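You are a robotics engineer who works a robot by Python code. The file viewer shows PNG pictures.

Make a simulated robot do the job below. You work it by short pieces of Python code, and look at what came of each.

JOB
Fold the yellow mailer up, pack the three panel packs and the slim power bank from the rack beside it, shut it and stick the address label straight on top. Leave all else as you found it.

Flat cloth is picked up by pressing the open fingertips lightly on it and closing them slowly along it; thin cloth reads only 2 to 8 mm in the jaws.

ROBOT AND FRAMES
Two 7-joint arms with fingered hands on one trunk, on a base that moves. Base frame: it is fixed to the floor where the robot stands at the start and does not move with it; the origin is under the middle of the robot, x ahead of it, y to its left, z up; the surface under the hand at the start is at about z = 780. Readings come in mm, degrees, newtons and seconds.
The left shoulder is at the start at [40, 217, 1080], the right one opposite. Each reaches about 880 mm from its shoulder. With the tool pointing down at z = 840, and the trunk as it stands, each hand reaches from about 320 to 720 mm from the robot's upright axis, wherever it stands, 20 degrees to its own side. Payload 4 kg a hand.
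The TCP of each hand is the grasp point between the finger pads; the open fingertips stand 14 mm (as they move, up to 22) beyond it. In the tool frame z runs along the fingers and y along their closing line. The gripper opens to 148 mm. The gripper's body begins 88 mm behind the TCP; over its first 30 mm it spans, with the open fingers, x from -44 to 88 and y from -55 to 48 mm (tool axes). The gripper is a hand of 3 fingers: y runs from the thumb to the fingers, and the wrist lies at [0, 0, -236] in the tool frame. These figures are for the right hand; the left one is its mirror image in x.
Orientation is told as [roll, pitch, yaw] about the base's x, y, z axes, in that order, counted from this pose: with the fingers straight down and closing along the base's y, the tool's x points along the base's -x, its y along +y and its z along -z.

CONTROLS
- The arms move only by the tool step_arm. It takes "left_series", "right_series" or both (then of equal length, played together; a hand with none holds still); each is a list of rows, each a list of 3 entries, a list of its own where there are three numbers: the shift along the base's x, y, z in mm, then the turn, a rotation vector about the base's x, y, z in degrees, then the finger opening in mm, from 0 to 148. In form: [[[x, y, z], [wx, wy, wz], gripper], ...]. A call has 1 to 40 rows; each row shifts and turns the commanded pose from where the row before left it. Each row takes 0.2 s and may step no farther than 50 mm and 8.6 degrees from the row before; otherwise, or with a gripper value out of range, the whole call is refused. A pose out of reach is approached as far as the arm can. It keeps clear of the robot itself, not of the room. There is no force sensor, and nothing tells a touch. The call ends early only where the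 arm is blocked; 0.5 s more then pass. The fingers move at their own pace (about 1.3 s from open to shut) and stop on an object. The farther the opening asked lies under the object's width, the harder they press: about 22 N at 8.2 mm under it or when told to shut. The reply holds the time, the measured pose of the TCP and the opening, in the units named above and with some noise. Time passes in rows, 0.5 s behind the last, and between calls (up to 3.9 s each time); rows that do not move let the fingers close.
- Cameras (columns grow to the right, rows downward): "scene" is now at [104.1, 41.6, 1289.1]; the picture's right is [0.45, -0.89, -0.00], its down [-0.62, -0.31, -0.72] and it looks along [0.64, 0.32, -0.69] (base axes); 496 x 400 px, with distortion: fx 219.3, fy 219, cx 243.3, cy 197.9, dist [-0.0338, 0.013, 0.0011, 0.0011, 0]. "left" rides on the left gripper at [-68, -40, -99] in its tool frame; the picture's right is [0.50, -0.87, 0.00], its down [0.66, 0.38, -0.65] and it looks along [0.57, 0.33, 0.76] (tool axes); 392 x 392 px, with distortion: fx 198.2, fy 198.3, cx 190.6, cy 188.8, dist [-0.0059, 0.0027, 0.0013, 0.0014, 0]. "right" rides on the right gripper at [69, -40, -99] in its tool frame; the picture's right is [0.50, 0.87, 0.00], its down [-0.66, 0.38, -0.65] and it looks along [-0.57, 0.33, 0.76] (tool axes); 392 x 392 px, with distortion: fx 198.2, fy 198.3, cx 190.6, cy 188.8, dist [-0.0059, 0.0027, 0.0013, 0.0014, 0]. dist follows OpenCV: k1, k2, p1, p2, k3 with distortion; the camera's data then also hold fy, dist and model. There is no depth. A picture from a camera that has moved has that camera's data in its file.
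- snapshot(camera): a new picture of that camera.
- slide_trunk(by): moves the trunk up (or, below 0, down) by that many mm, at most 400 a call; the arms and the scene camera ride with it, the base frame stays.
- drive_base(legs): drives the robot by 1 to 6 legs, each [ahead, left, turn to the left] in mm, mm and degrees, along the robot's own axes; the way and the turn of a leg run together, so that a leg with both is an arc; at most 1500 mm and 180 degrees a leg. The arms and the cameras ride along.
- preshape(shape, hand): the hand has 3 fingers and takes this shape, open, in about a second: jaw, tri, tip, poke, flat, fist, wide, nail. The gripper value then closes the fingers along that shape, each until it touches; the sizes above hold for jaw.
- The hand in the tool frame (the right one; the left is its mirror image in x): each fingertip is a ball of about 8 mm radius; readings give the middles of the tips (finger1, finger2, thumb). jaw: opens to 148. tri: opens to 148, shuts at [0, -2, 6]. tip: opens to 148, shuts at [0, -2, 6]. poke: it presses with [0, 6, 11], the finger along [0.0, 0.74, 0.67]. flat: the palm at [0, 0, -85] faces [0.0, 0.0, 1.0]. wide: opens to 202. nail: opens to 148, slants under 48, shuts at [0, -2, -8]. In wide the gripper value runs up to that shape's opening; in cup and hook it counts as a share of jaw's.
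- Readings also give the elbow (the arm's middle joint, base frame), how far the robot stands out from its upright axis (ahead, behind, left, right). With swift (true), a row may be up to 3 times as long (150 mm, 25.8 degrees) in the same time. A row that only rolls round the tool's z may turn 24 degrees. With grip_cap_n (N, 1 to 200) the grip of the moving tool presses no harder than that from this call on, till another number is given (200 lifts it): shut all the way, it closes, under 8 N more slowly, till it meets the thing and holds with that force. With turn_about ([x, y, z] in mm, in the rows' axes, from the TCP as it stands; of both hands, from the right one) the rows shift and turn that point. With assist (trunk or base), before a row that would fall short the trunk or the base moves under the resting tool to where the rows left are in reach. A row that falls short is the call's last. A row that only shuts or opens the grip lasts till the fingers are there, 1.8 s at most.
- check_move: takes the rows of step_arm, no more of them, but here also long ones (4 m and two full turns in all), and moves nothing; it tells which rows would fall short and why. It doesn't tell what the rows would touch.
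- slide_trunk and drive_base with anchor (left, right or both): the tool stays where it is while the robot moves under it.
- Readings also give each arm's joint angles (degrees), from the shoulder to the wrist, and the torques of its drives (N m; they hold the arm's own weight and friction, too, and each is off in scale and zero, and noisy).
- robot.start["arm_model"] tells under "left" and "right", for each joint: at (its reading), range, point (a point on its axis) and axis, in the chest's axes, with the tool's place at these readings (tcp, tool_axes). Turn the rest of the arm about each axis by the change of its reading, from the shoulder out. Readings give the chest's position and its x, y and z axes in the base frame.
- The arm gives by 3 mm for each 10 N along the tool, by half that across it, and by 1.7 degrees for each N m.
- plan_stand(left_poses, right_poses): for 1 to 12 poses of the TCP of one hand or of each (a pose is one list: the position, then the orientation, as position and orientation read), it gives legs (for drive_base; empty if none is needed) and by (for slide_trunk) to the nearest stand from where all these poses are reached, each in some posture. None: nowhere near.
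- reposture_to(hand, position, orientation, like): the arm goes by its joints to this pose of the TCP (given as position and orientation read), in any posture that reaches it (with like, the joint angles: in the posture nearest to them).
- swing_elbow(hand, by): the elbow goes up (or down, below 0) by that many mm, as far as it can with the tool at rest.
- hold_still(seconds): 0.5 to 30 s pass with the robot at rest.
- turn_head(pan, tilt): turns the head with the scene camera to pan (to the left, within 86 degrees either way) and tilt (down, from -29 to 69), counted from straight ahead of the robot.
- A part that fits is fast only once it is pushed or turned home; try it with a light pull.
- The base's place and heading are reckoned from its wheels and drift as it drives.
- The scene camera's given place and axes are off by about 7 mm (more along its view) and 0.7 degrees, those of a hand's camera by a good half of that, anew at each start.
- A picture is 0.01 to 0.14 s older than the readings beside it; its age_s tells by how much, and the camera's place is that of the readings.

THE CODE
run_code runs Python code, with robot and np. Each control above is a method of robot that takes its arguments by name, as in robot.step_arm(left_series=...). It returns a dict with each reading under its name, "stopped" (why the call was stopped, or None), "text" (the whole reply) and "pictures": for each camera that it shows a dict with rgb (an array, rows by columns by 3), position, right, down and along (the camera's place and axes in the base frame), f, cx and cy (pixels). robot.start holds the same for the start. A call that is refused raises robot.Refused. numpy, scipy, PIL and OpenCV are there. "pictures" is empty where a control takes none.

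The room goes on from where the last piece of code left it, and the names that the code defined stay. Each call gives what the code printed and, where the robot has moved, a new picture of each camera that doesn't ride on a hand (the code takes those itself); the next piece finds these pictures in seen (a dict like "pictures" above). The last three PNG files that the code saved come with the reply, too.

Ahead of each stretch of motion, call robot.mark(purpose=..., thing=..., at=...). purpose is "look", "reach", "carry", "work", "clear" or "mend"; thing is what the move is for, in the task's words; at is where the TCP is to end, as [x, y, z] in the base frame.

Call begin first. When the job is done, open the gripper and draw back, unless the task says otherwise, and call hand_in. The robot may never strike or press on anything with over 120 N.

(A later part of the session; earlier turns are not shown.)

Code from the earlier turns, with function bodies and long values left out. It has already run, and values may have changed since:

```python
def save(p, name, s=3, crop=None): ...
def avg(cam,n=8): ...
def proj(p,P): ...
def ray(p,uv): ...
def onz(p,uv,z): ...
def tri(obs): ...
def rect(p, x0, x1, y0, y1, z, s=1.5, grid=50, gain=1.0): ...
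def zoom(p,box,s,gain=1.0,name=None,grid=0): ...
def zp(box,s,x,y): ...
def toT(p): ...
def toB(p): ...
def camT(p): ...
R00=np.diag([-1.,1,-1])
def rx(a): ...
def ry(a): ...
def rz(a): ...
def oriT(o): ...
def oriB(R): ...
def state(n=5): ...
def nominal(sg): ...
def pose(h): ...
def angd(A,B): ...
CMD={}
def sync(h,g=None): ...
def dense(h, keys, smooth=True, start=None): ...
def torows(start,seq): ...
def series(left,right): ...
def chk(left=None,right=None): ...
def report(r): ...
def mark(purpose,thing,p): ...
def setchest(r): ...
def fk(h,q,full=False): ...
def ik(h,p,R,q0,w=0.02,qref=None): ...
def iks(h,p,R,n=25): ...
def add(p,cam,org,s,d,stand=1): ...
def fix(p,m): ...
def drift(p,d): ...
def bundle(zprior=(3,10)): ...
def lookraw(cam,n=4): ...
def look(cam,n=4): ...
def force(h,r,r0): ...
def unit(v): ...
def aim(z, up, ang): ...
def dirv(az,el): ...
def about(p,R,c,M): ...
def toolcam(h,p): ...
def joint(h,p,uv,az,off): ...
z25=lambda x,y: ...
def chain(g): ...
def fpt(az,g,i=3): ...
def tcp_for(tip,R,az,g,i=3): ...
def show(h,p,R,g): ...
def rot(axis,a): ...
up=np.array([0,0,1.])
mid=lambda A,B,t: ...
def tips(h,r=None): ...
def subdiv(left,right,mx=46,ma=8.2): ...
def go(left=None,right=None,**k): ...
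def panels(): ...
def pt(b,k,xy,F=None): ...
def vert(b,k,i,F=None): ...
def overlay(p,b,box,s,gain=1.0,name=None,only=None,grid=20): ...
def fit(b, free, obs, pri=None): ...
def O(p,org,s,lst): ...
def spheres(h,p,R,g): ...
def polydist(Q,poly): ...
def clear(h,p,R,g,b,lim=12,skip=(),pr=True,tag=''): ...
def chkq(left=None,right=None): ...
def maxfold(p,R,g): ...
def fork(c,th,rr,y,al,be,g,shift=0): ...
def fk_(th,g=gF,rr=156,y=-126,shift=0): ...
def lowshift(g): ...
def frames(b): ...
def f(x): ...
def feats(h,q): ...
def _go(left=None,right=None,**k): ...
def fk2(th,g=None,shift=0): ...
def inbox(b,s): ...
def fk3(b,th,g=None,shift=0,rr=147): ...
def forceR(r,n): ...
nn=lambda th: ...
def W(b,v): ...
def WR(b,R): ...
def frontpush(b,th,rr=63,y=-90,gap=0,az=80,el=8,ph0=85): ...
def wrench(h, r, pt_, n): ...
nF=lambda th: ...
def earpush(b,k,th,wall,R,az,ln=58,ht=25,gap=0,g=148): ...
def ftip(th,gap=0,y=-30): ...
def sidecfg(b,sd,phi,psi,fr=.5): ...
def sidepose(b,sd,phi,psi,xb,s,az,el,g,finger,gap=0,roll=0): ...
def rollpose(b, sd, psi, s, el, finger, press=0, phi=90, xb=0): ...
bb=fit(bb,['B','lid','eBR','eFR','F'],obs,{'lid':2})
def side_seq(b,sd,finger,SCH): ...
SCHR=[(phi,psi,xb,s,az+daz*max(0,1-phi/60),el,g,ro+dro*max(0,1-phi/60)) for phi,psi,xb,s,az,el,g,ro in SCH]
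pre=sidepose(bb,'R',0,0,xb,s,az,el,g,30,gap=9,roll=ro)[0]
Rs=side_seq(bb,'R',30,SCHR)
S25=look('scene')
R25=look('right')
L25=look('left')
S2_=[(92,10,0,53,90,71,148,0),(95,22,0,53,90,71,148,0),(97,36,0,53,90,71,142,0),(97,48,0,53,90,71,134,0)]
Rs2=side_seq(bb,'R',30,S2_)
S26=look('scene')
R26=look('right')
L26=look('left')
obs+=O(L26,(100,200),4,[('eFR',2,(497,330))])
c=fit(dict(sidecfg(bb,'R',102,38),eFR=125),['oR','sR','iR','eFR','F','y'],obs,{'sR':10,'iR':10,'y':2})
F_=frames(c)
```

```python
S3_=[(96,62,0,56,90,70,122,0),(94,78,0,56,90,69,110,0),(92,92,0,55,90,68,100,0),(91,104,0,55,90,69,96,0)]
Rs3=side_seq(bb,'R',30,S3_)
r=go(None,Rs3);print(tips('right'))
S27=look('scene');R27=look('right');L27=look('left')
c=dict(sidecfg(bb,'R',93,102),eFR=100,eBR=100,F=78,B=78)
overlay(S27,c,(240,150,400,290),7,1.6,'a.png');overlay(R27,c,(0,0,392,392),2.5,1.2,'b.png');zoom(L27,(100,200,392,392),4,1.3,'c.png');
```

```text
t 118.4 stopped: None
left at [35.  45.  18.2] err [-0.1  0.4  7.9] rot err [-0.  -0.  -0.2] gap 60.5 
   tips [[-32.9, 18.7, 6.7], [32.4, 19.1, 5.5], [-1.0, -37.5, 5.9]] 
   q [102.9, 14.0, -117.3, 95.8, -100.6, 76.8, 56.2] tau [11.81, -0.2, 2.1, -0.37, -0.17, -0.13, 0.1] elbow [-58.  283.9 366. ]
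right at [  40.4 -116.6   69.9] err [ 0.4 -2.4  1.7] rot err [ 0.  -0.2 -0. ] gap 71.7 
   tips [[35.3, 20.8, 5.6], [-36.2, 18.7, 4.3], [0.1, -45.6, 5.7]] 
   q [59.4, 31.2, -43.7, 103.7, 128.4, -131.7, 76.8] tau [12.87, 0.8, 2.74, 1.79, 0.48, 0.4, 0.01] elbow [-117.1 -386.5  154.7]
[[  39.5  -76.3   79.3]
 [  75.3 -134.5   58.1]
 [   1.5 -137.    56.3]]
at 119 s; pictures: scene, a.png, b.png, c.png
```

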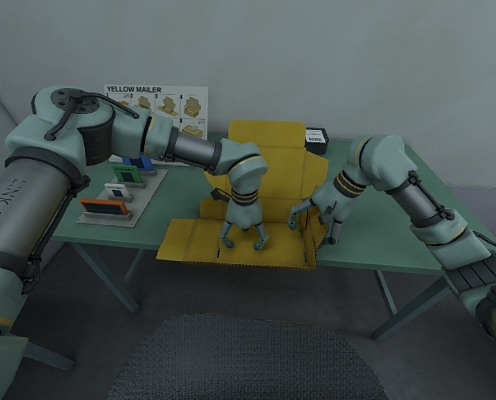

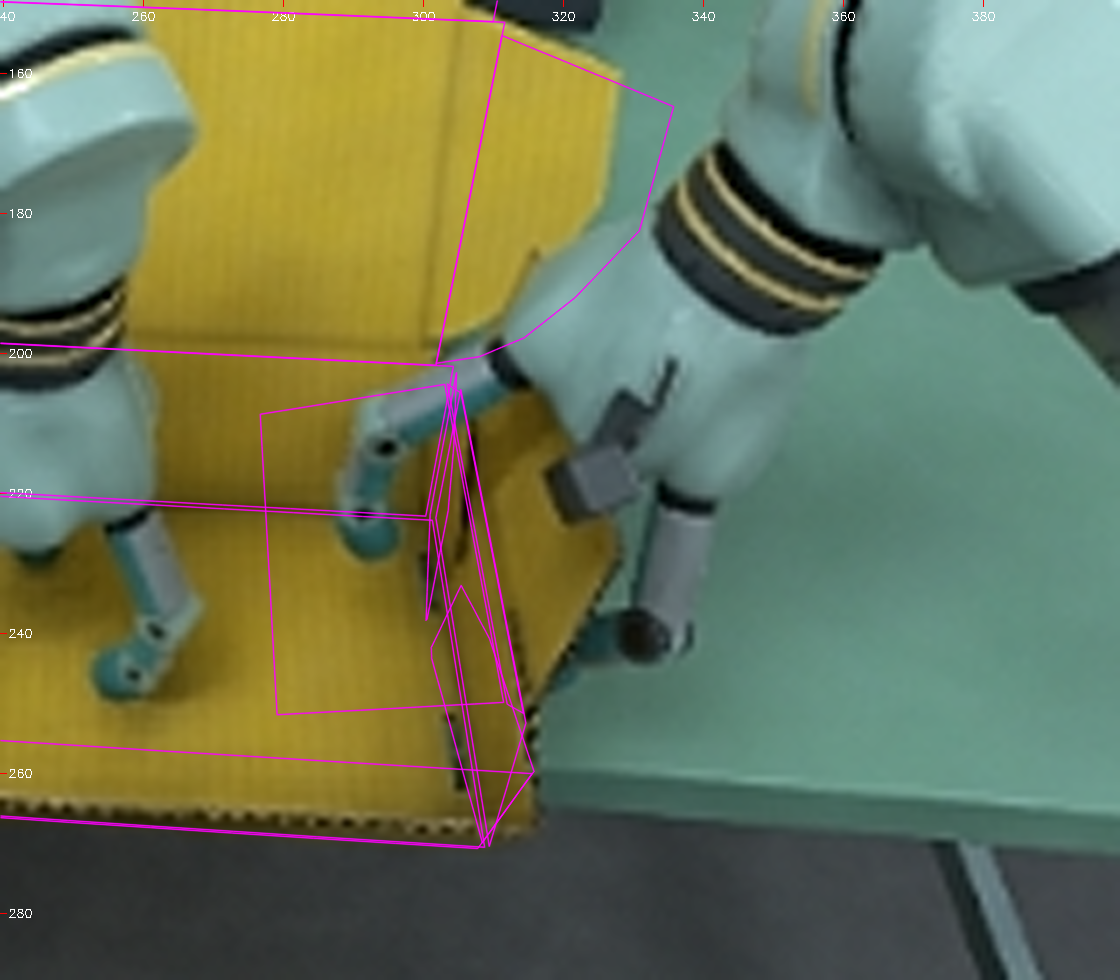

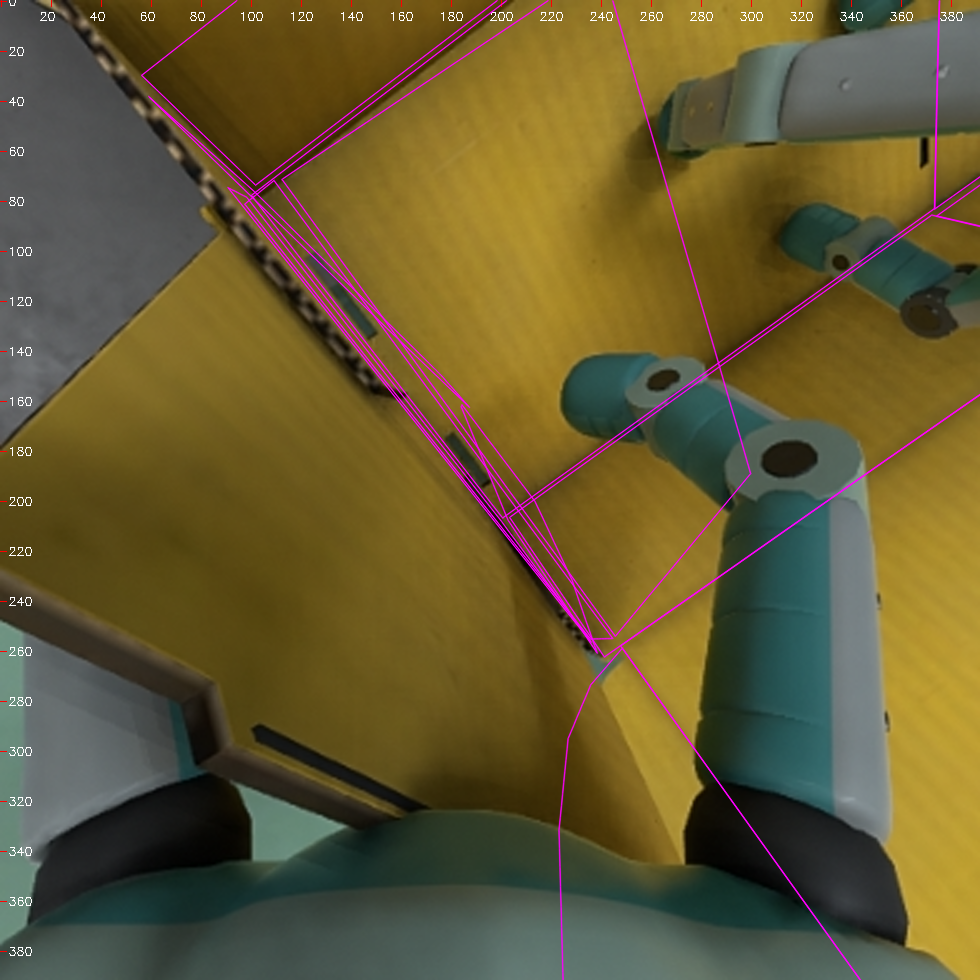

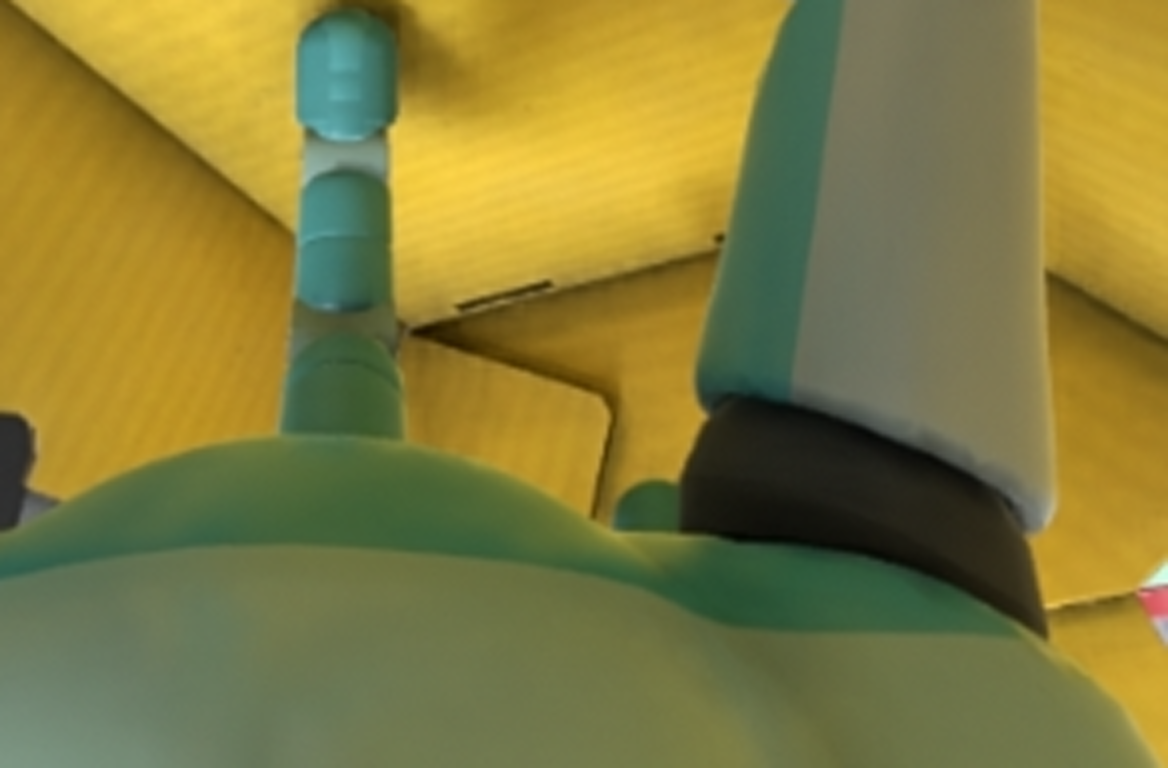

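```python
obs=O(S27,(240,150),7,[('iR',(70.5,-274.3,-1),(535,250)),('iR',(-70.5,-274.3,-1),(621,553)),('oR',(-77,-194.5,-1.2),(533,722))])+O(R27,(0,0),2.5,[('oR',(-77,-194.5,-1.2),(205,213)),('iR',(-25,-278,0),(228,745))])
c=fit(sidecfg(bb,'R',88,0),['oR','sR','iR'],obs,{'sR':10,'iR':10})
def trailpose(b,sd,yT,zT,el,g,finger,xb=0):
    # the middle of the two trailing fingertips at (xb, yT, zT), yT counted outward
    t=1 if sd=='L' else -1
    R=WR(b,aim(dirv(-t*90,el),np.cos(np.radians(el))*up+np.sin(np.radians(el))*np.array([0,-t,0.]),finger))
    o=[a for a in (30,150,-90) if a!=finger]
    return W(b,[xb,t*yT,zT])-R@(fpt(o[0],g)+fpt(o[1],g))/2,R,g
def psi_of(b,sd,pose_,finger,phi=90):
    t=1 if sd=='L' else -1;tip=pose_[0]+pose_[1]@fpt(finger,pose_[2])
    for psi in np.arange(-20,200,.5):
        R,o=frames(sidecfg(b,sd,phi,psi))['i'+sd];q=(tip-o)@R
        if q[2]<-11.0: return psi,round(t*q[1]-202,1)
gR=86
print((tips('right')-[bb['x'],bb['y'],0])@rz(bb['yaw']))
REC=[(132,75,66),(132,92,60),(133,103,52),(133,106,44),(133,106,36),(133,106,28),(133,106,20),(133,106,12),(133,104,5)]
Rp=[trailpose(bb,'R',y,z,el,gR,30) for y,z,el in REC]
for s in Rp: clear('right',*s,sidecfg(bb,'R',86,10),12)
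ROLL=[(131,90,5),(130.5,76,6),(130.5,66,11),(130.5,64,19),(130.5,64,27),(130.5,64,35),(130.5,64,43),(130.5,64,51),(130.5,64,59),(130.5,64,67),(130.5,62,75),(130.5,57,82),(130.5,52,88)]
Rq=[trailpose(bb,'R',y,z,el,gR,30) for y,z,el in ROLL]
for x,s in zip(ROLL,Rq): print(x,psi_of(bb,'R',s,30),psi_of(bb,'R',s,30,100))
print(chkq(None,Rp+Rq))
```

```text
{'oR': 90.8, 'sR': 114.3, 'iR': -154.1} rms 8.60
[[   0.6  -71.1   79.3]
 [  34.6 -130.3   58.1]
 [ -39.2 -130.5   56.3]]
 right [  40. -116.   91.] {'eFR': 'f-90_tip -6', 'eBR': 'f150_tip -2', 'oR': 'f-90_tip -4', 'sR': 'f-90_tip -3', 'iR': 'f-90_tip 2'}
 right [  40. -118.  110.] {'eFR': 'f-90_tip -3', 'eBR': 'f150_tip -1', 'oR': 'f-90_tip 3', 'sR': 'f-90_tip -3', 'iR': 'f-90_tip -4'}
 right [  40. -122.  123.] {'eFR': 'f-90_tip 8', 'eBR': 'f150_tip 8', 'sR': 'f-90_tip 7', 'iR': 'f-90_tip -2'}
 right [  40. -125.  129.] {'eFR': 'f-90_tip 11', 'eBR': 'f150_tip 11', 'sR': 'f-90_tip 10', 'iR': 'f-90_tip -1'}
 right [  40. -128.  130.] {'eFR': 'f-90_tip 11', 'eBR': 'f150_tip 11', 'sR': 'f-90_tip 10', 'iR': 'f-90_tip -1'}
 right [  41. -132.  131.] {'eFR': 'f-90_tip 11', 'eBR': 'f150_tip 11', 'sR': 'f150_tip 10', 'iR': 'f150_tip -1'}
 right [  41. -135.  132.] {'eFR': 'f-90_tip 11', 'eBR': 'f150_tip 11', 'sR': 'f-90_tip 10', 'iR': 'f-90_tip -1'}
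 right [  41. -139.  132.] {'eFR': 'f-90_tip 11', 'eBR': 'f150_tip 11', 'sR': 'f-90_tip 10', 'iR': 'f-90_tip -1'}
 right [  41. -142.  130.] {'eFR': 'f-90_tip 9', 'eBR': 'f150_tip 9', 'sR': 'f150_tip 8', 'iR': 'f150_tip -1'}
(131, 90, 5) (np.float64(4.5), np.float64(78.0)) (np.float64(-15.0), np.float64(81.3))
(130.5, 76, 6) (np.float64(7.0), np.float64(63.5)) (np.float64(-14.5), np.float64(66.9))
(130.5, 66, 11) (np.float64(15.0), np.float64(52.2)) (np.float64(-9.0), np.float64(54.6))
(130.5, 64, 19) (np.float64(27.0), np.float64(48.7)) (np.float64(2.0), np.float64(48.6))
(130.5, 64, 27) (np.float64(38.5), np.float64(47.8)) (np.float64(14.5), np.float64(44.9))
(130.5, 64, 35) (np.float64(50.5), np.float64(47.3)) (np.float64(27.5), np.float64(41.9))
(130.5, 64, 43) (np.float64(62.0), np.float64(47.6)) (np.float64(41.0), np.float64(39.6))
(130.5, 64, 51) (np.float64(73.0), np.float64(48.6)) (np.float64(55.0), np.float64(38.3))
(130.5, 64, 59) (np.float64(84.0), np.float64(50.0)) (np.float64(69.5), np.float64(37.8))
(130.5, 64, 67) (np.float64(94.0), np.float64(52.0)) (np.float64(83.0), np.float64(38.5))
(130.5, 62, 75) (np.float64(106.0), np.float64(54.3)) (np.float64(98.5), np.float64(40.1))
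(130.5, 57, 82) (np.float64(118.0), np.float64(58.1)) (np.float64(114.0), np.float64(43.9))
(130.5, 52, 88) (np.float64(128.0), np.float64(62.9)) (np.float64(125.0), np.float64(49.7))
every row is in reach
at 119 s; pictures: scene
```

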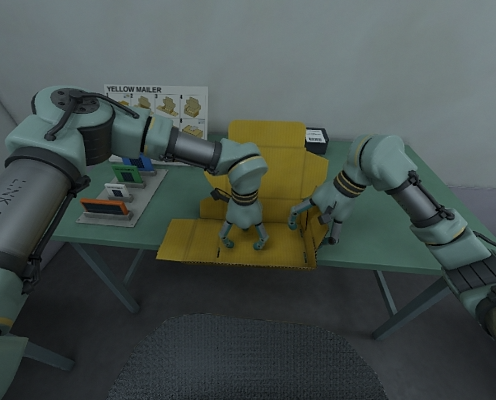

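```python
REC=[(134,74,66),(136,90,60),(136,101,52),(135,104,44),(134,104,36),(134,104,28),(134,104,20),(134,104,12),(134,103,5)]
Rp=[trailpose(bb,'R',y,z,el,gR,30) for y,z,el in REC]
mark('mend','yellow mailer right side wall',Rp[-1][0])
r=go(None,Rp);print((tips('right')-[bb['x'],bb['y'],0])@rz(bb['yaw']))
S28=look('scene');R28=look('right')
c=dict(sidecfg(bb,'R',84,18),eFR=86,eBR=86)
overlay(S28,c,(240,150,400,290),7,1.6,'a.png',only=['oR','sR','iR','eFR','base']);overlay(R28,c,(0,0,392,392),2.5,1.2,'b.png',only=['oR','sR','iR','eFR','base']);
```

```text
t 121.1 stopped: None
left at [34.9 45.2 17.8] err [-0.3  0.6  7.5] rot err [ 0.   0.  -0.2] gap 61.1 
   tips [[-32.9, 18.7, 6.7], [32.4, 19.1, 5.5], [-1.0, -37.5, 5.9]] 
   q [102.8, 14.0, -117.3, 95.8, -100.7, 76.8, 56.1] tau [12.58, -0.69, 2.29, -0.39, -0.26, -0.21, 0.11] elbow [-58.  283.9 366. ]
right at [  41.8 -144.8  127.9] err [ 0.8 -1.8 -1. ] rot err [-0.2 -0.  -0.1] gap 85.1 
   tips [[44.3, 25.2, 6.2], [-44.4, 25.6, 6.7], [0.4, -51.4, 6.0]] 
   q [32.2, 24.8, -0.5, 88.1, 149.4, -115.5, 38.2] tau [11.93, 4.99, 2.77, 3.85, 0.89, 0.61, -0.05] elbow [-205.1 -364.3   37.8]
[[   0.5 -128.8  178.1]
 [  45.2 -135.4  101.8]
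 [ -43.9 -135.8  102.1]]
at 121 s; pictures: scene, a.png, b.png
```

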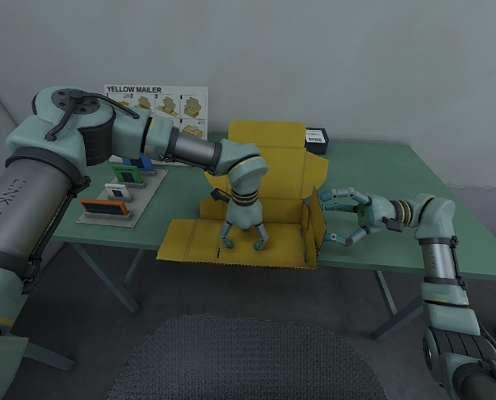

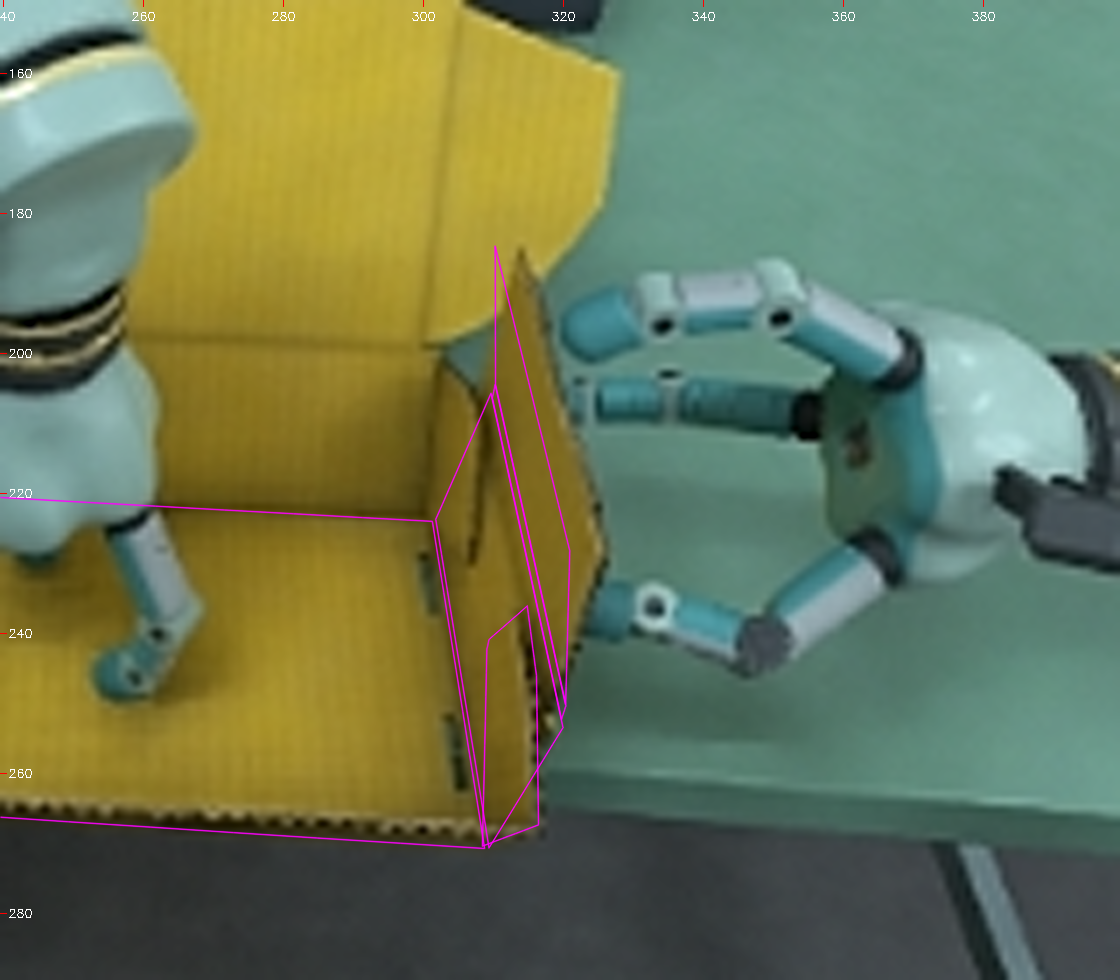

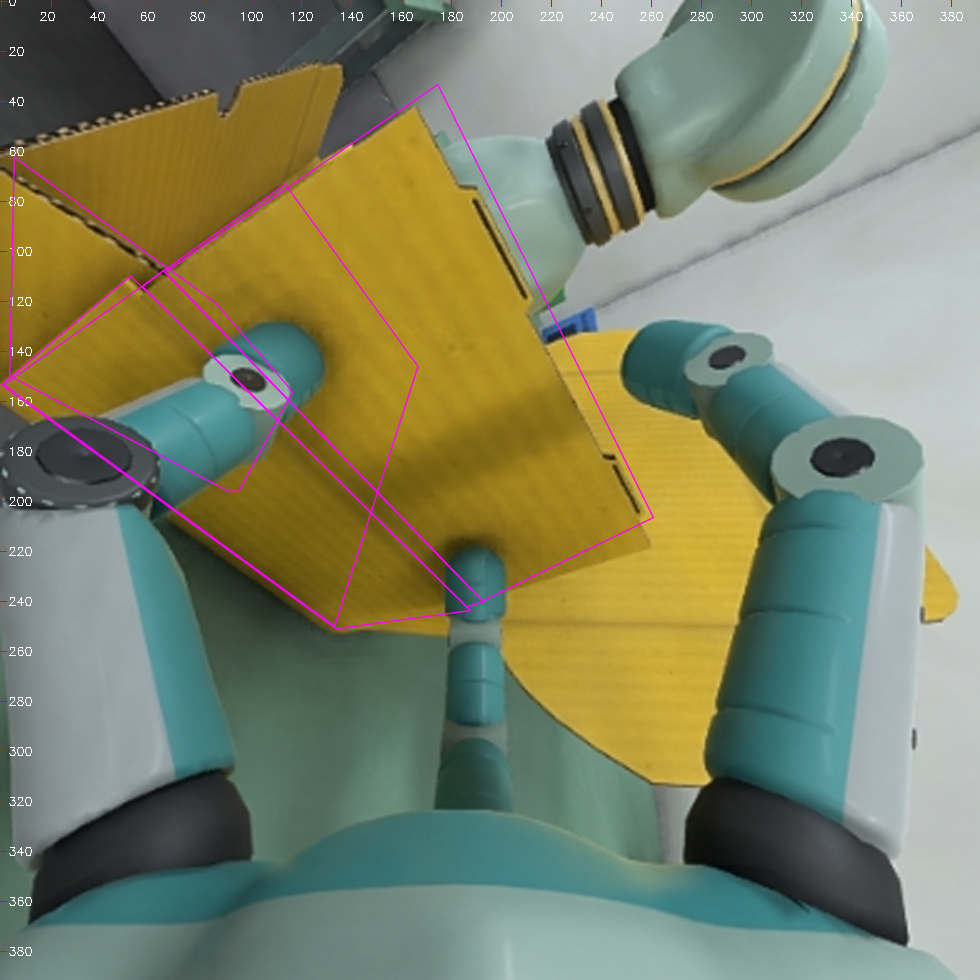

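```python
bb['hz']=-1.25
ROLL=[(130,102,-1),(129.5,85,-1),(129.5,70,3),(129.5,67,11),(129.5,67,19),(129.5,67,27),(129.5,67,35),(129.5,67,43),(129.5,66,51),(129.5,64,59),(129.5,62,66)]
Rq=[trailpose(bb,'R',y,z,el,gR,30) for y,z,el in ROLL]
for x,s in zip(ROLL,Rq): print(x,psi_of(bb,'R',s,30),psi_of(bb,'R',s,30,100))
Rq=[(p+[0,1.2,.5],R,g) for p,R,g in Rq]
mark('work','yellow mailer right side wall',Rq[-1][0])
r=go(None,Rq);print((tips('right')-[bb['x'],bb['y'],0])@rz(bb['yaw']))
S29=look('scene');R29=look('right');L29=look('left')
c=dict(sidecfg(bb,'R',93,92),eFR=100,eBR=100,F=72,B=70)
ON=['oR','sR','iR','eFR','base','F']
overlay(S29,c,(240,150,400,290),7,1.6,'a.png',only=ON);overlay(R29,c,(0,0,392,392),2.5,1.2,'b.png',only=ON);zoom(L29,(100,200,392,392),4,1.3,'c.png');
```

```text
(130, 102, -1) (np.float64(-1.5), np.float64(93.8)) (np.float64(-19.5), np.float64(97.7))
(129.5, 85, -1) (np.float64(-1.5), np.float64(76.8)) (np.float64(-20.0), np.float64(81.0))
(129.5, 70, 3) (np.float64(2.5), np.float64(61.1)) (np.float64(-19.5), np.float64(65.1))
(129.5, 67, 11) (np.float64(12.5), np.float64(56.4)) (np.float64(-10.5), np.float64(58.4))
(129.5, 67, 19) (np.float64(23.0), np.float64(55.0)) (np.float64(-0.5), np.float64(54.8))
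(129.5, 67, 27) (np.float64(33.5), np.float64(53.9)) (np.float64(10.0), np.float64(51.4))
(129.5, 67, 35) (np.float64(44.0), np.float64(53.3)) (np.float64(21.5), np.float64(48.3))
(129.5, 67, 43) (np.float64(54.5), np.float64(53.1)) (np.float64(33.5), np.float64(45.8))
(129.5, 66, 51) (np.float64(66.0), np.float64(52.7)) (np.float64(47.5), np.float64(43.0))
(129.5, 64, 59) (np.float64(78.5), np.float64(52.6)) (np.float64(63.0), np.float64(40.9))
(129.5, 62, 66) (np.float64(89.5), np.float64(53.5)) (np.float64(77.0), np.float64(40.4))
t 124.1 stopped: None
left at [35.4 45.  18.3] err [0.3 0.3 8. ] rot err [ 0.2 -0.1 -0.2] gap 61.4 
   tips [[-32.9, 18.7, 6.7], [34.3, 18.5, 6.1], [-1.0, -37.5, 5.9]] 
   q [102.8, 13.9, -117.4, 95.7, -100.7, 76.9, 56.2] tau [12.68, -0.84, 2.25, -0.15, -0.17, -0.25, 0.11] elbow [-53.5 284.  367.2]
right at [  42.  -115.2   80.9] err [ 1.9 -2.5  2.6] rot err [ 0.1 -0.2  0. ] gap 87.3 
   tips [[46.8, 27.1, 6.3], [-44.4, 25.6, 6.7], [0.4, -51.4, 6.0]] 
   q [58.9, 31.6, -41.7, 103.4, 128.9, -129.6, 74.6] tau [13.71, 3.38, 2.58, 1.53, -0.36, -0.67, 0.03] elbow [-123.5 -387.1  152.7]
[[   1.9  -58.1   97.3]
 [  46.3 -130.7   64.5]
 [ -42.8 -130.8   65. ]]
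at 124 s; pictures: scene, a.png, b.png, c.png
```

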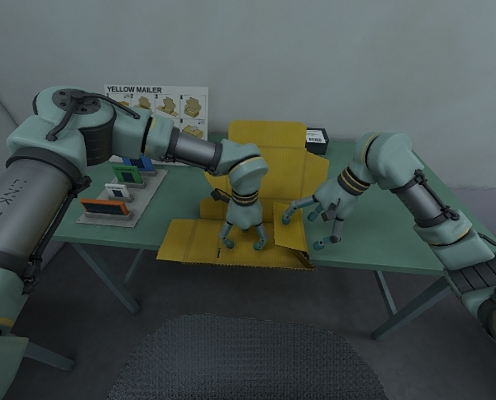

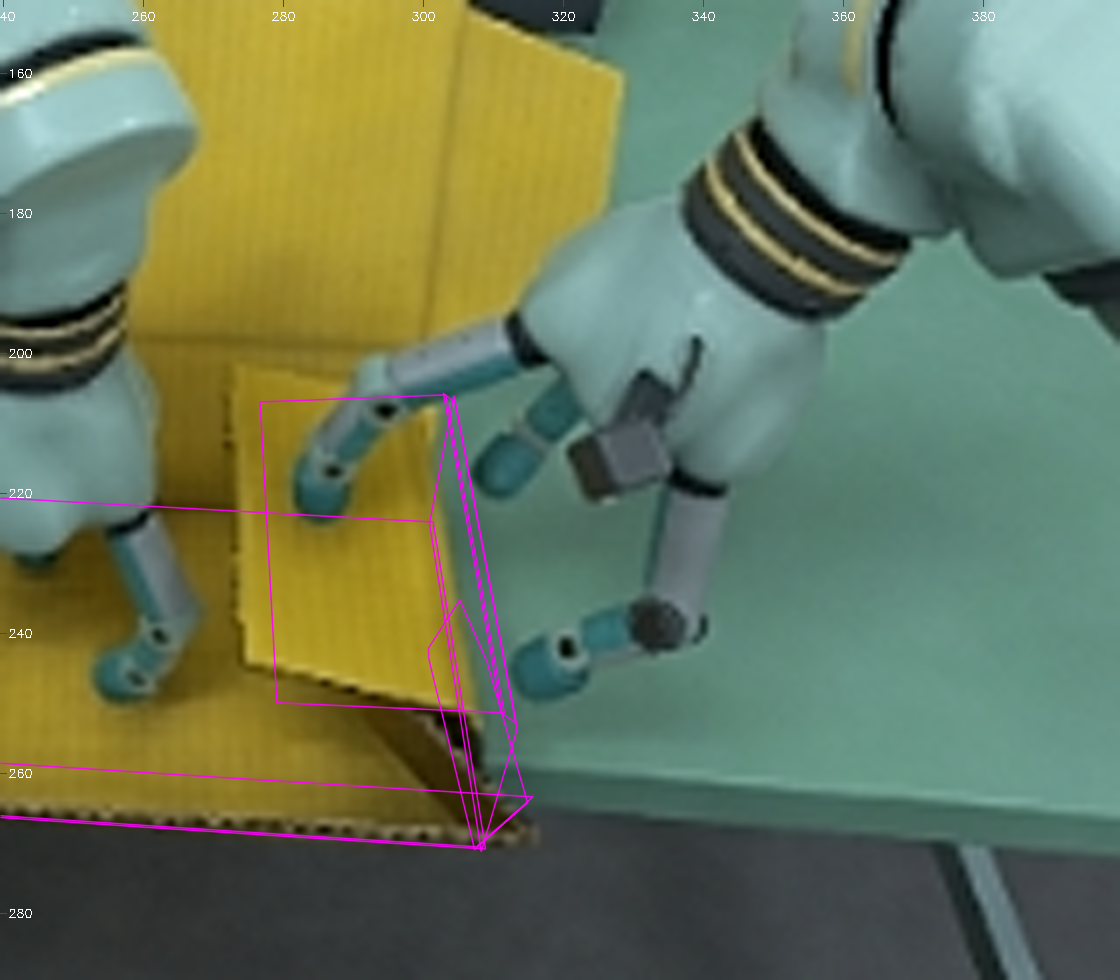

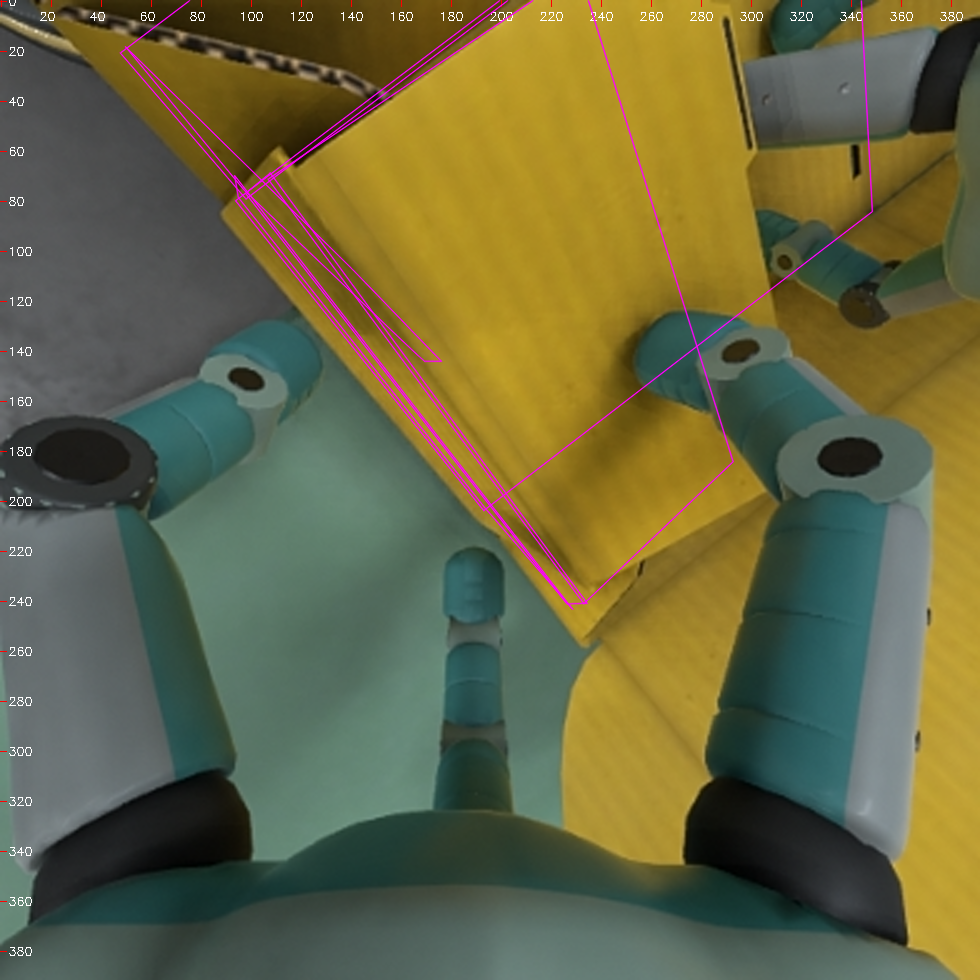

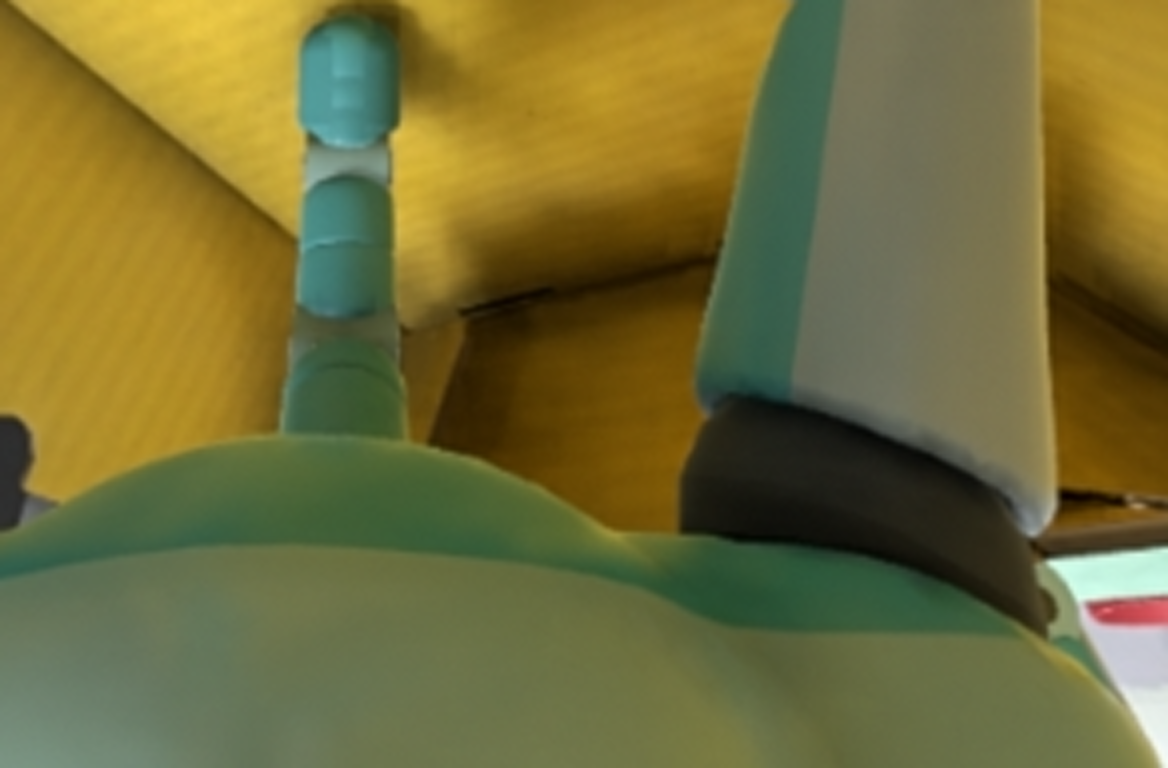

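```python
Rp=[trailpose(bb,'R',y,z,el,gR,30) for y,z,el in ((131,67,58),(134,72,50),(142,76,44),(156,76,42))]
for phi,psi in ((78,26),(66,26),(54,26),(42,26),(34,26)):
    Rp.append(sidepose(bb,'R',phi,psi,0,52,90,40,gR,30)[0])
for s in Rp[3:]: clear('right',*s,bb,14,skip=('oR','sR','iR'))
print(chkq(None,Rp))
mark('mend','yellow mailer right side wall',Rp[-1][0])
r=go(None,Rp);print(tips('right'))
S30=look('scene');R30=look('right')
c=dict(sidecfg(bb,'R',50,22),eFR=85,eBR=85,F=65,B=62)
overlay(S30,c,(140,110,420,300),4.5,1.6,'a.png');overlay(R30,c,(0,0,392,392),2.5,1.2,'b.png');
```

```text
right [  41. -149.   99.] {}
 right [  42. -174.  101.] {}
 right [  43. -202.   95.] {}
 right [  44. -228.   84.] {}
 right [  44. -251.   68.] {}
 right [  45. -264.   54.] {}
every row is in reach
t 126.6 stopped: None
left at [35.2 43.5 17.5] err [ 0.1 -1.2  7.2] rot err [ 0.   0.  -0.3] gap 61.2 
   tips [[-32.9, 18.7, 6.7], [33.0, 18.8, 5.8], [-1.0, -37.5, 5.9]] 
   q [102.8, 14.0, -117.3, 95.8, -100.7, 76.7, 56.1] tau [12.44, 0.19, 2.12, -0.07, -0.29, -0.11, 0.18] elbow [-57.3 286.7 368.5]
right at [  46.5 -263.5   52.6] err [ 1.8  0.5 -1.5] rot err [-0.  -0.   0.1] gap 86.2 
   tips [[44.5, 26.3, 6.2], [-44.4, 25.6, 6.7], [0.4, -51.4, 6.0]] 
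   q [39.5, 41.7, -13.2, 83.8, 144.0, -129.5, 39.5] tau [12.04, 8.54, 3.98, 3.98, 0.67, 0.5, 0.0] elbow [-209.3 -451.   105.3]
[[  45.7 -225.5   88.2]
 [  91.2 -273.4   28.6]
 [   2.2 -276.7   29.3]]
at 127 s; pictures: scene, a.png, b.png
```

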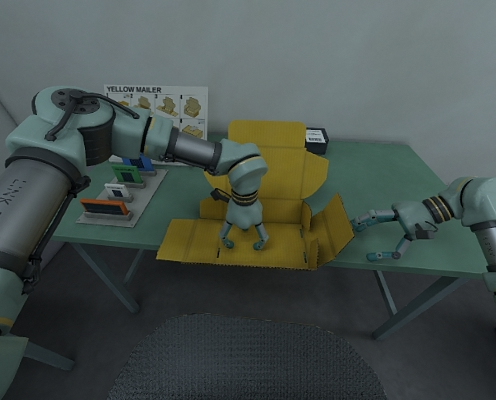

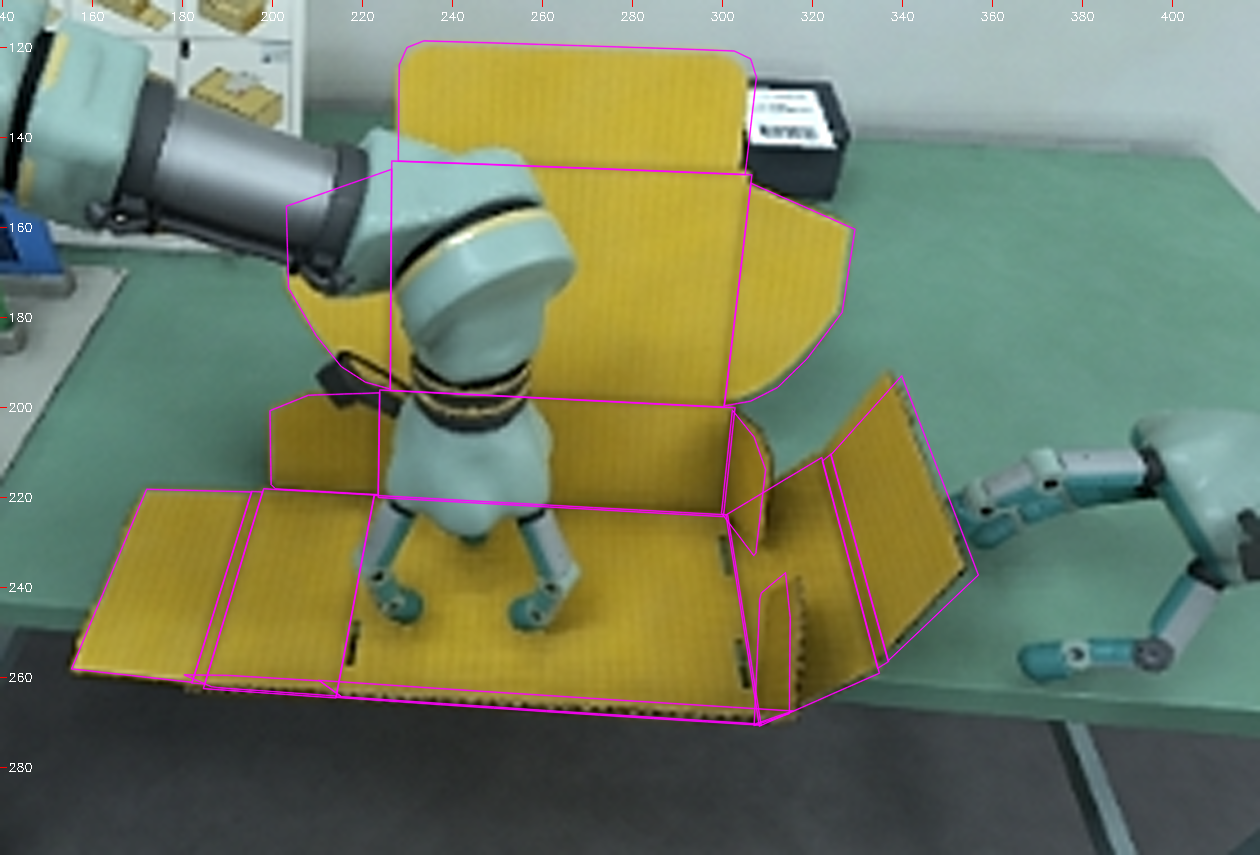

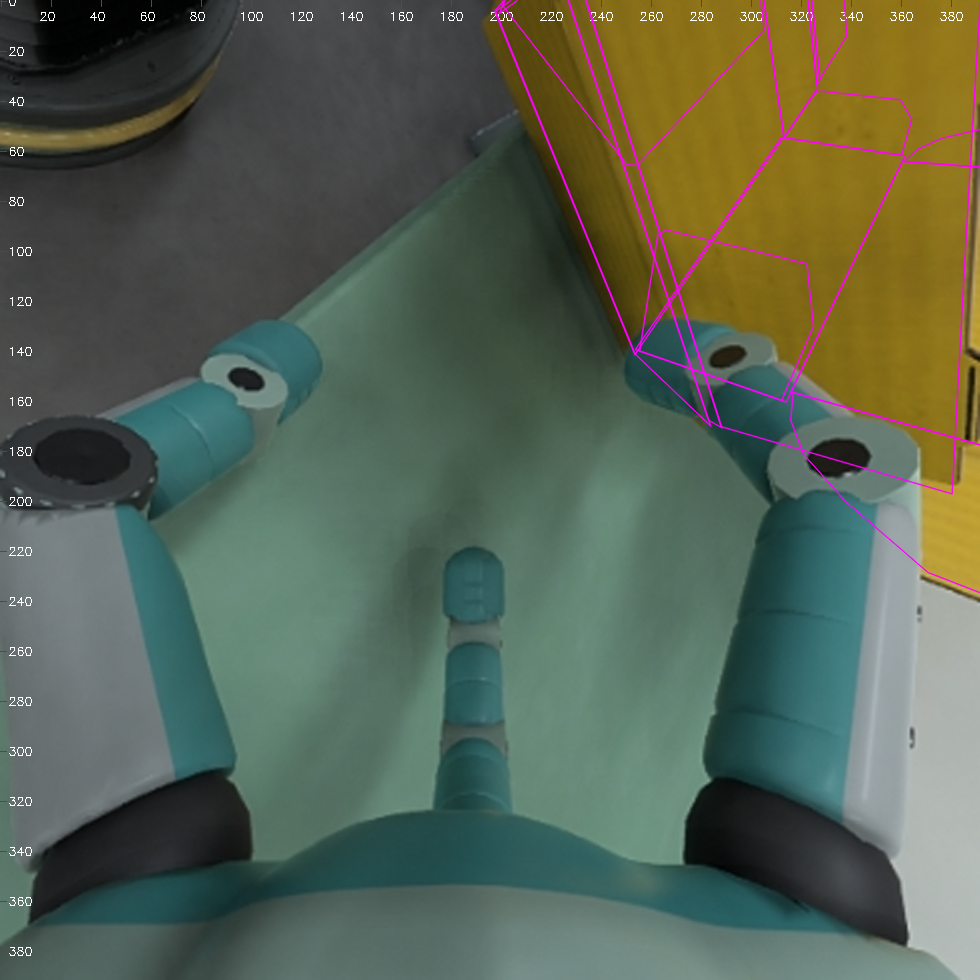

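```python
bb=dict(sidecfg(bb,'R',50,26),eFR=80,eBR=82,F=64,B=62,lid=6)
RRb=WR(bb,rz(-60)@R00);pRb=W(bb,[6,-42,19.5])
LVF=WR(bb,rx(6)@ry(-16)@rz(120)@R00);LVB=WR(bb,rz(15)@rx(6)@ry(4)@rz(120)@R00)
print(LVF@fpt(30,148))
Rc=CMD['right'][1];pr=CMD['right'][0]
Rp=dense('right',[(3,pr+[0,-12,100],mid(Rc,RRb,.35),70),(3,W(bb,[4,-190,185]),mid(Rc,RRb,.8),60),(3,W(bb,[6,-75,150]),RRb,60),(4,pRb+8*up,RRb,60),(2,pRb-8*up,RRb,60)])
sL0=earpush(bb,'eFL',0,64,LVF,30,gap=22)[0]
pl=CMD['left'][0]
Lp=[CMD['left']]+dense('left',[(3,pl+[0,15,100],mid(CMD['left'][1],LVF,.2),70),(5,sL0[0]+[-15,-10,85],LVF,148),(4,*sL0)])
for s in Rp: 
    o=clear('right',*s,bb,14,pr=False,skip=('base',))
    if o: print('R',s[0],o)
for s in Lp: 
    o=clear('left',*s,bb,14,pr=False,skip=('base',))
    if o: print('L',s[0],o)
def handgap(Lp,Rp):
    n=max(len(Lp),len(Rp));out=[]
    for i in range(n):
        C1,r1,_=spheres('right',*Rp[min(i,len(Rp)-1)]);C2,r2,_=spheres('left',*Lp[min(i,len(Lp)-1)]);out.append((np.linalg.norm(C1[:,None]-C2[None],axis=2)-r1[:,None]-r2[None]).min())
    return round(min(out))
schedF=[(8,72),(22,77),(38,78),(54,77),(70,75),(86,71),(102,68),(118,66),(132,64),(146,62),(158,60)]
Le=dense('left',[(2,*earpush(bb,'eFL',0,65,LVF,30,gap=5)[0])],start=Lp[-1])+[earpush(bb,'eFL',t,w,LVF,30)[0] for t,w in schedF]
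for (t,w),s in list(zip(schedF,Le[2:]))[::2]: clear('left',*s,dict(bb,eFL=t,F=w),12,tag=t)
print(handgap(Lp+Le,Rp),chkq(Lp+Le,Rp))
```

```text
[  4.2 -80.9 -14.3]
R [ 44.  -47.1  27.5] {'table': 'f30_tip 12'}
R [ 44.  -47.1  16.6] {'table': 'f30_tip 2'}
R [ 44.  -47.1  11.5] {'table': 'f30_tip -4'}
L [35.1 44.7 10.3] {'table': 'f30_tip -5'}
L [-89.5 245.3  23.9] {'eFL': 'f30_mid 14'}
8 left [-59. 247.  39.] {'eFL': 'f30_mid -2'}
38 left [-28. 241.  46.] {'eFL': 'f30_tip 0'}
70 left [ -6. 219.  53.] {'eFL': 'f30_tip 0'}
102 left [ -2. 188.  61.] {'eFL': 'f30_tip 0'}
132 left [-13. 158.  60.] {'eFL': 'f30_tip 0'}
158 left [-32. 139.  53.] {'eFL': 'f30_tip 0'}
47 left hand would fall short: row 9, 10, 11, 12, 13 (row 9: joint 4 at its end (1 is at the shoulder); short by 25.0 mm and 5.0 degrees; another posture of the arm reaches the last pose; with assist the robot looks for a place from which the rows are in reach)
at 127 s; pictures: scene
```

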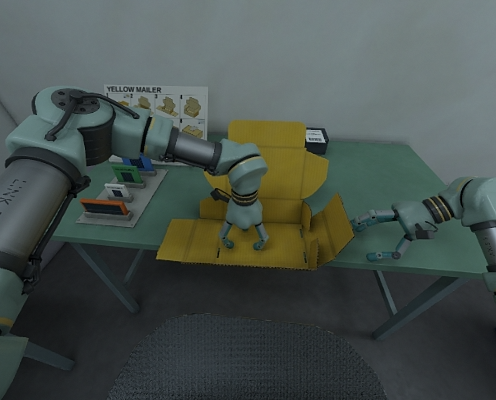

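```python
for tilt,yw,gap in ((-8,-15,22),(-4,-15,26),(-8,-25,22),(0,-20,30)):
    LVF=WR(bb,ry(tilt)@rz(yw)@rx(6)@rz(120)@R00)
    sL0=earpush(bb,'eFL',0,64,LVF,30,gap=gap)[0]
    Lp=[CMD['left']]+dense('left',[(3,pl+[0,15,100],mid(CMD['left'][1],LVF,.2),70),(5,sL0[0]+[-3,-5,85],LVF,148),(4,*sL0)])
    Le=dense('left',[(2,*earpush(bb,'eFL',0,67,LVF,30,gap=6)[0])],start=Lp[-1])+[earpush(bb,'eFL',t,w,LVF,30)[0] for t,w in schedF]
    print(tilt,yw,chkq(Lp+Le,Rp)[:120],[clear('left',*s,bb,14,pr=False,skip=('base',)) for s in Lp[4:]])
    print([clear('left',*s,dict(bb,eFL=t,F=w),10,pr=False) for (t,w),s in list(zip(schedF,Le[2:]))[::2]])
```

```text
-8 -15 every row is in reach [{}, {}, {}, {}, {}, {}, {'eFL': 'f30_tip 5'}, {'eFL': 'f30_tip 5'}, {'eFL': 'f30_mid 6'}]
[{'eFL': 'f30_mid -8'}, {'eFL': 'f30_mid -1'}, {'eFL': 'f30_mid -1'}, {'eFL': 'f30_tip 0'}, {'eFL': 'f30_tip 0'}, {'eFL': 'f30_tip 0'}]
-4 -15 every row is in reach [{}, {}, {}, {}, {}, {}, {'eFL': 'f30_tip 8'}, {'eFL': 'f30_mid 8'}, {'eFL': 'f30_mid 6'}]
[{'eFL': 'f30_mid -11'}, {'eFL': 'f30_mid -3'}, {'eFL': 'f30_mid -1'}, {'eFL': 'f30_tip 0'}, {'eFL': 'f30_tip 0'}, {'eFL': 'f30_tip 0'}]
-8 -25 every row is in reach [{}, {}, {}, {}, {}, {}, {'eFL': 'f30_tip 5'}, {'eFL': 'f30_tip 5'}, {'eFL': 'f30_mid 4'}]
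[{'eFL': 'f30_mid -9'}, {'eFL': 'f30_mid -2'}, {'eFL': 'f30_mid -1'}, {'eFL': 'f30_tip 0'}, {'eFL': 'f30_tip 0'}, {'eFL': 'f30_tip 0'}]
0 -20 every row is in reach [{}, {}, {}, {}, {}, {}, {'eFL': 'f30_tip 11'}, {'eFL': 'f30_mid 10'}, {'eFL': 'f30_prox 6', 'iL': 'f-90_tip 7', 'table': 'f-90_tip 10'}]
[{'eFL': 'f30_mid -10'}, {'eFL': 'f30_mid -5'}, {'eFL': 'f30_mid -2'}, {'eFL': 'f30_tip 0'}, {'eFL': 'f30_tip 0'}, {'eFL': 'f30_tip 0'}]
at 127 s; pictures: scene
```

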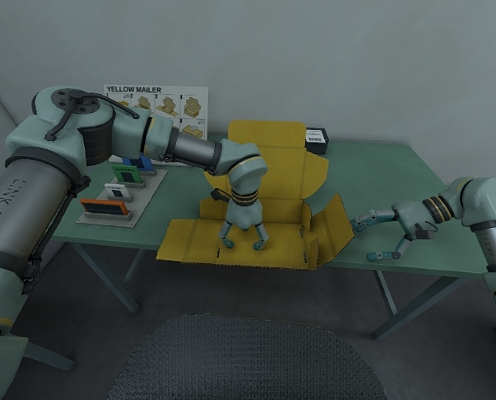

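```python
LVF=WR(bb,ry(-8)@rz(-15)@rx(6)@rz(120)@R00)
sL0=earpush(bb,'eFL',0,64,LVF,30,gap=28)[0]
Lp=[CMD['left']]+dense('left',[(3,pl+[0,15,100],mid(CMD['left'][1],LVF,.2),70),(6,sL0[0]+[-3,-5,85],LVF,148),(4,*sL0)])
Le=dense('left',[(2,*earpush(bb,'eFL',0,68,LVF,30,gap=8)[0])],start=Lp[-1])+[earpush(bb,'eFL',t,w,LVF,30)[0] for t,w in schedF]
print(chkq(Lp+Le,Rp))
mark('reach','yellow mailer front left flap',sL0[0])
r=go(Lp,Rp);print(tips('right'))
mark('work','yellow mailer front left flap',Le[-1][0])
r=go(Le,None)
S31=look('scene');L31=look('left')
c=dict(bb,eFL=156,F=60)
overlay(S31,c,(140,110,420,300),4.5,1.6,'a.png');overlay(L31,c,(0,0,392,392),2.5,1.0,'b.png');
```

```text
every row is in reach
t 131.6 stopped: None
left at [-73.3 242.3  24. ] err [ 1.1 -0.8 -0.3] rot err [ 0.2 -0.1 -0.1] gap 148.0 
   tips [[-71.4, 40.7, 6.0], [71.2, 41.0, 5.9], [-0.7, -82.9, 7.3]] 
   q [111.6, 45.0, -128.2, 137.5, -130.5, 83.2, 85.9] tau [14.65, -3.24, 6.08, 0.44, -0.34, 0.0, 0.15] elbow [-147.   465.3  383.5]
right at [ 45.4 -45.3  17.4] err [1.4 1.8 5.9] rot err [-0.1 -0.3 -0. ] gap 59.0 
   tips [[33.1, 17.8, 6.0], [-32.7, 19.6, 5.7], [0.5, -37.2, 5.5]] 
   q [73.0, 18.1, -72.9, 95.0, 120.0, -128.3, 87.0] tau [9.8, 0.55, 1.32, 0.24, -0.3, 0.03, 0.0] elbow [ -67.7 -298.8  203.2]
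[[ 43.1  -7.8  11.3]
 [ 79.3 -62.8  11.9]
 [ 13.5 -64.5  11.7]]
t 135.6 stopped: None
left at [-10.9 137.4  56. ] err [0.3 0.4 0.1] rot err [ 0.2 -0.1 -0. ] gap 148.0 
   tips [[-71.4, 40.7, 6.0], [71.2, 41.0, 5.9], [-0.7, -82.9, 7.3]] 
   q [110.1, 26.7, -118.1, 121.1, -118.2, 84.7, 84.7] tau [17.41, -0.14, 6.36, -0.64, -0.17, 0.06, 0.04] elbow [-89.5 364.5 398.8]
right at [ 44.3 -45.2  17.8] err [0.3 1.9 6.3] rot err [ 0.2 -0.2  0. ] gap 59.5 
   tips [[32.7, 20.1, 6.2], [-32.7, 19.6, 5.7], [0.1, -38.0, 5.6]] 
   q [72.8, 18.2, -72.7, 95.1, 119.9, -128.3, 86.8] tau [10.83, 0.3, 1.21, 0.5, -0.33, -0.06, 0.1] elbow [ -67.5 -296.6  201.6]
at 136 s; pictures: scene, a.png, b.png
```

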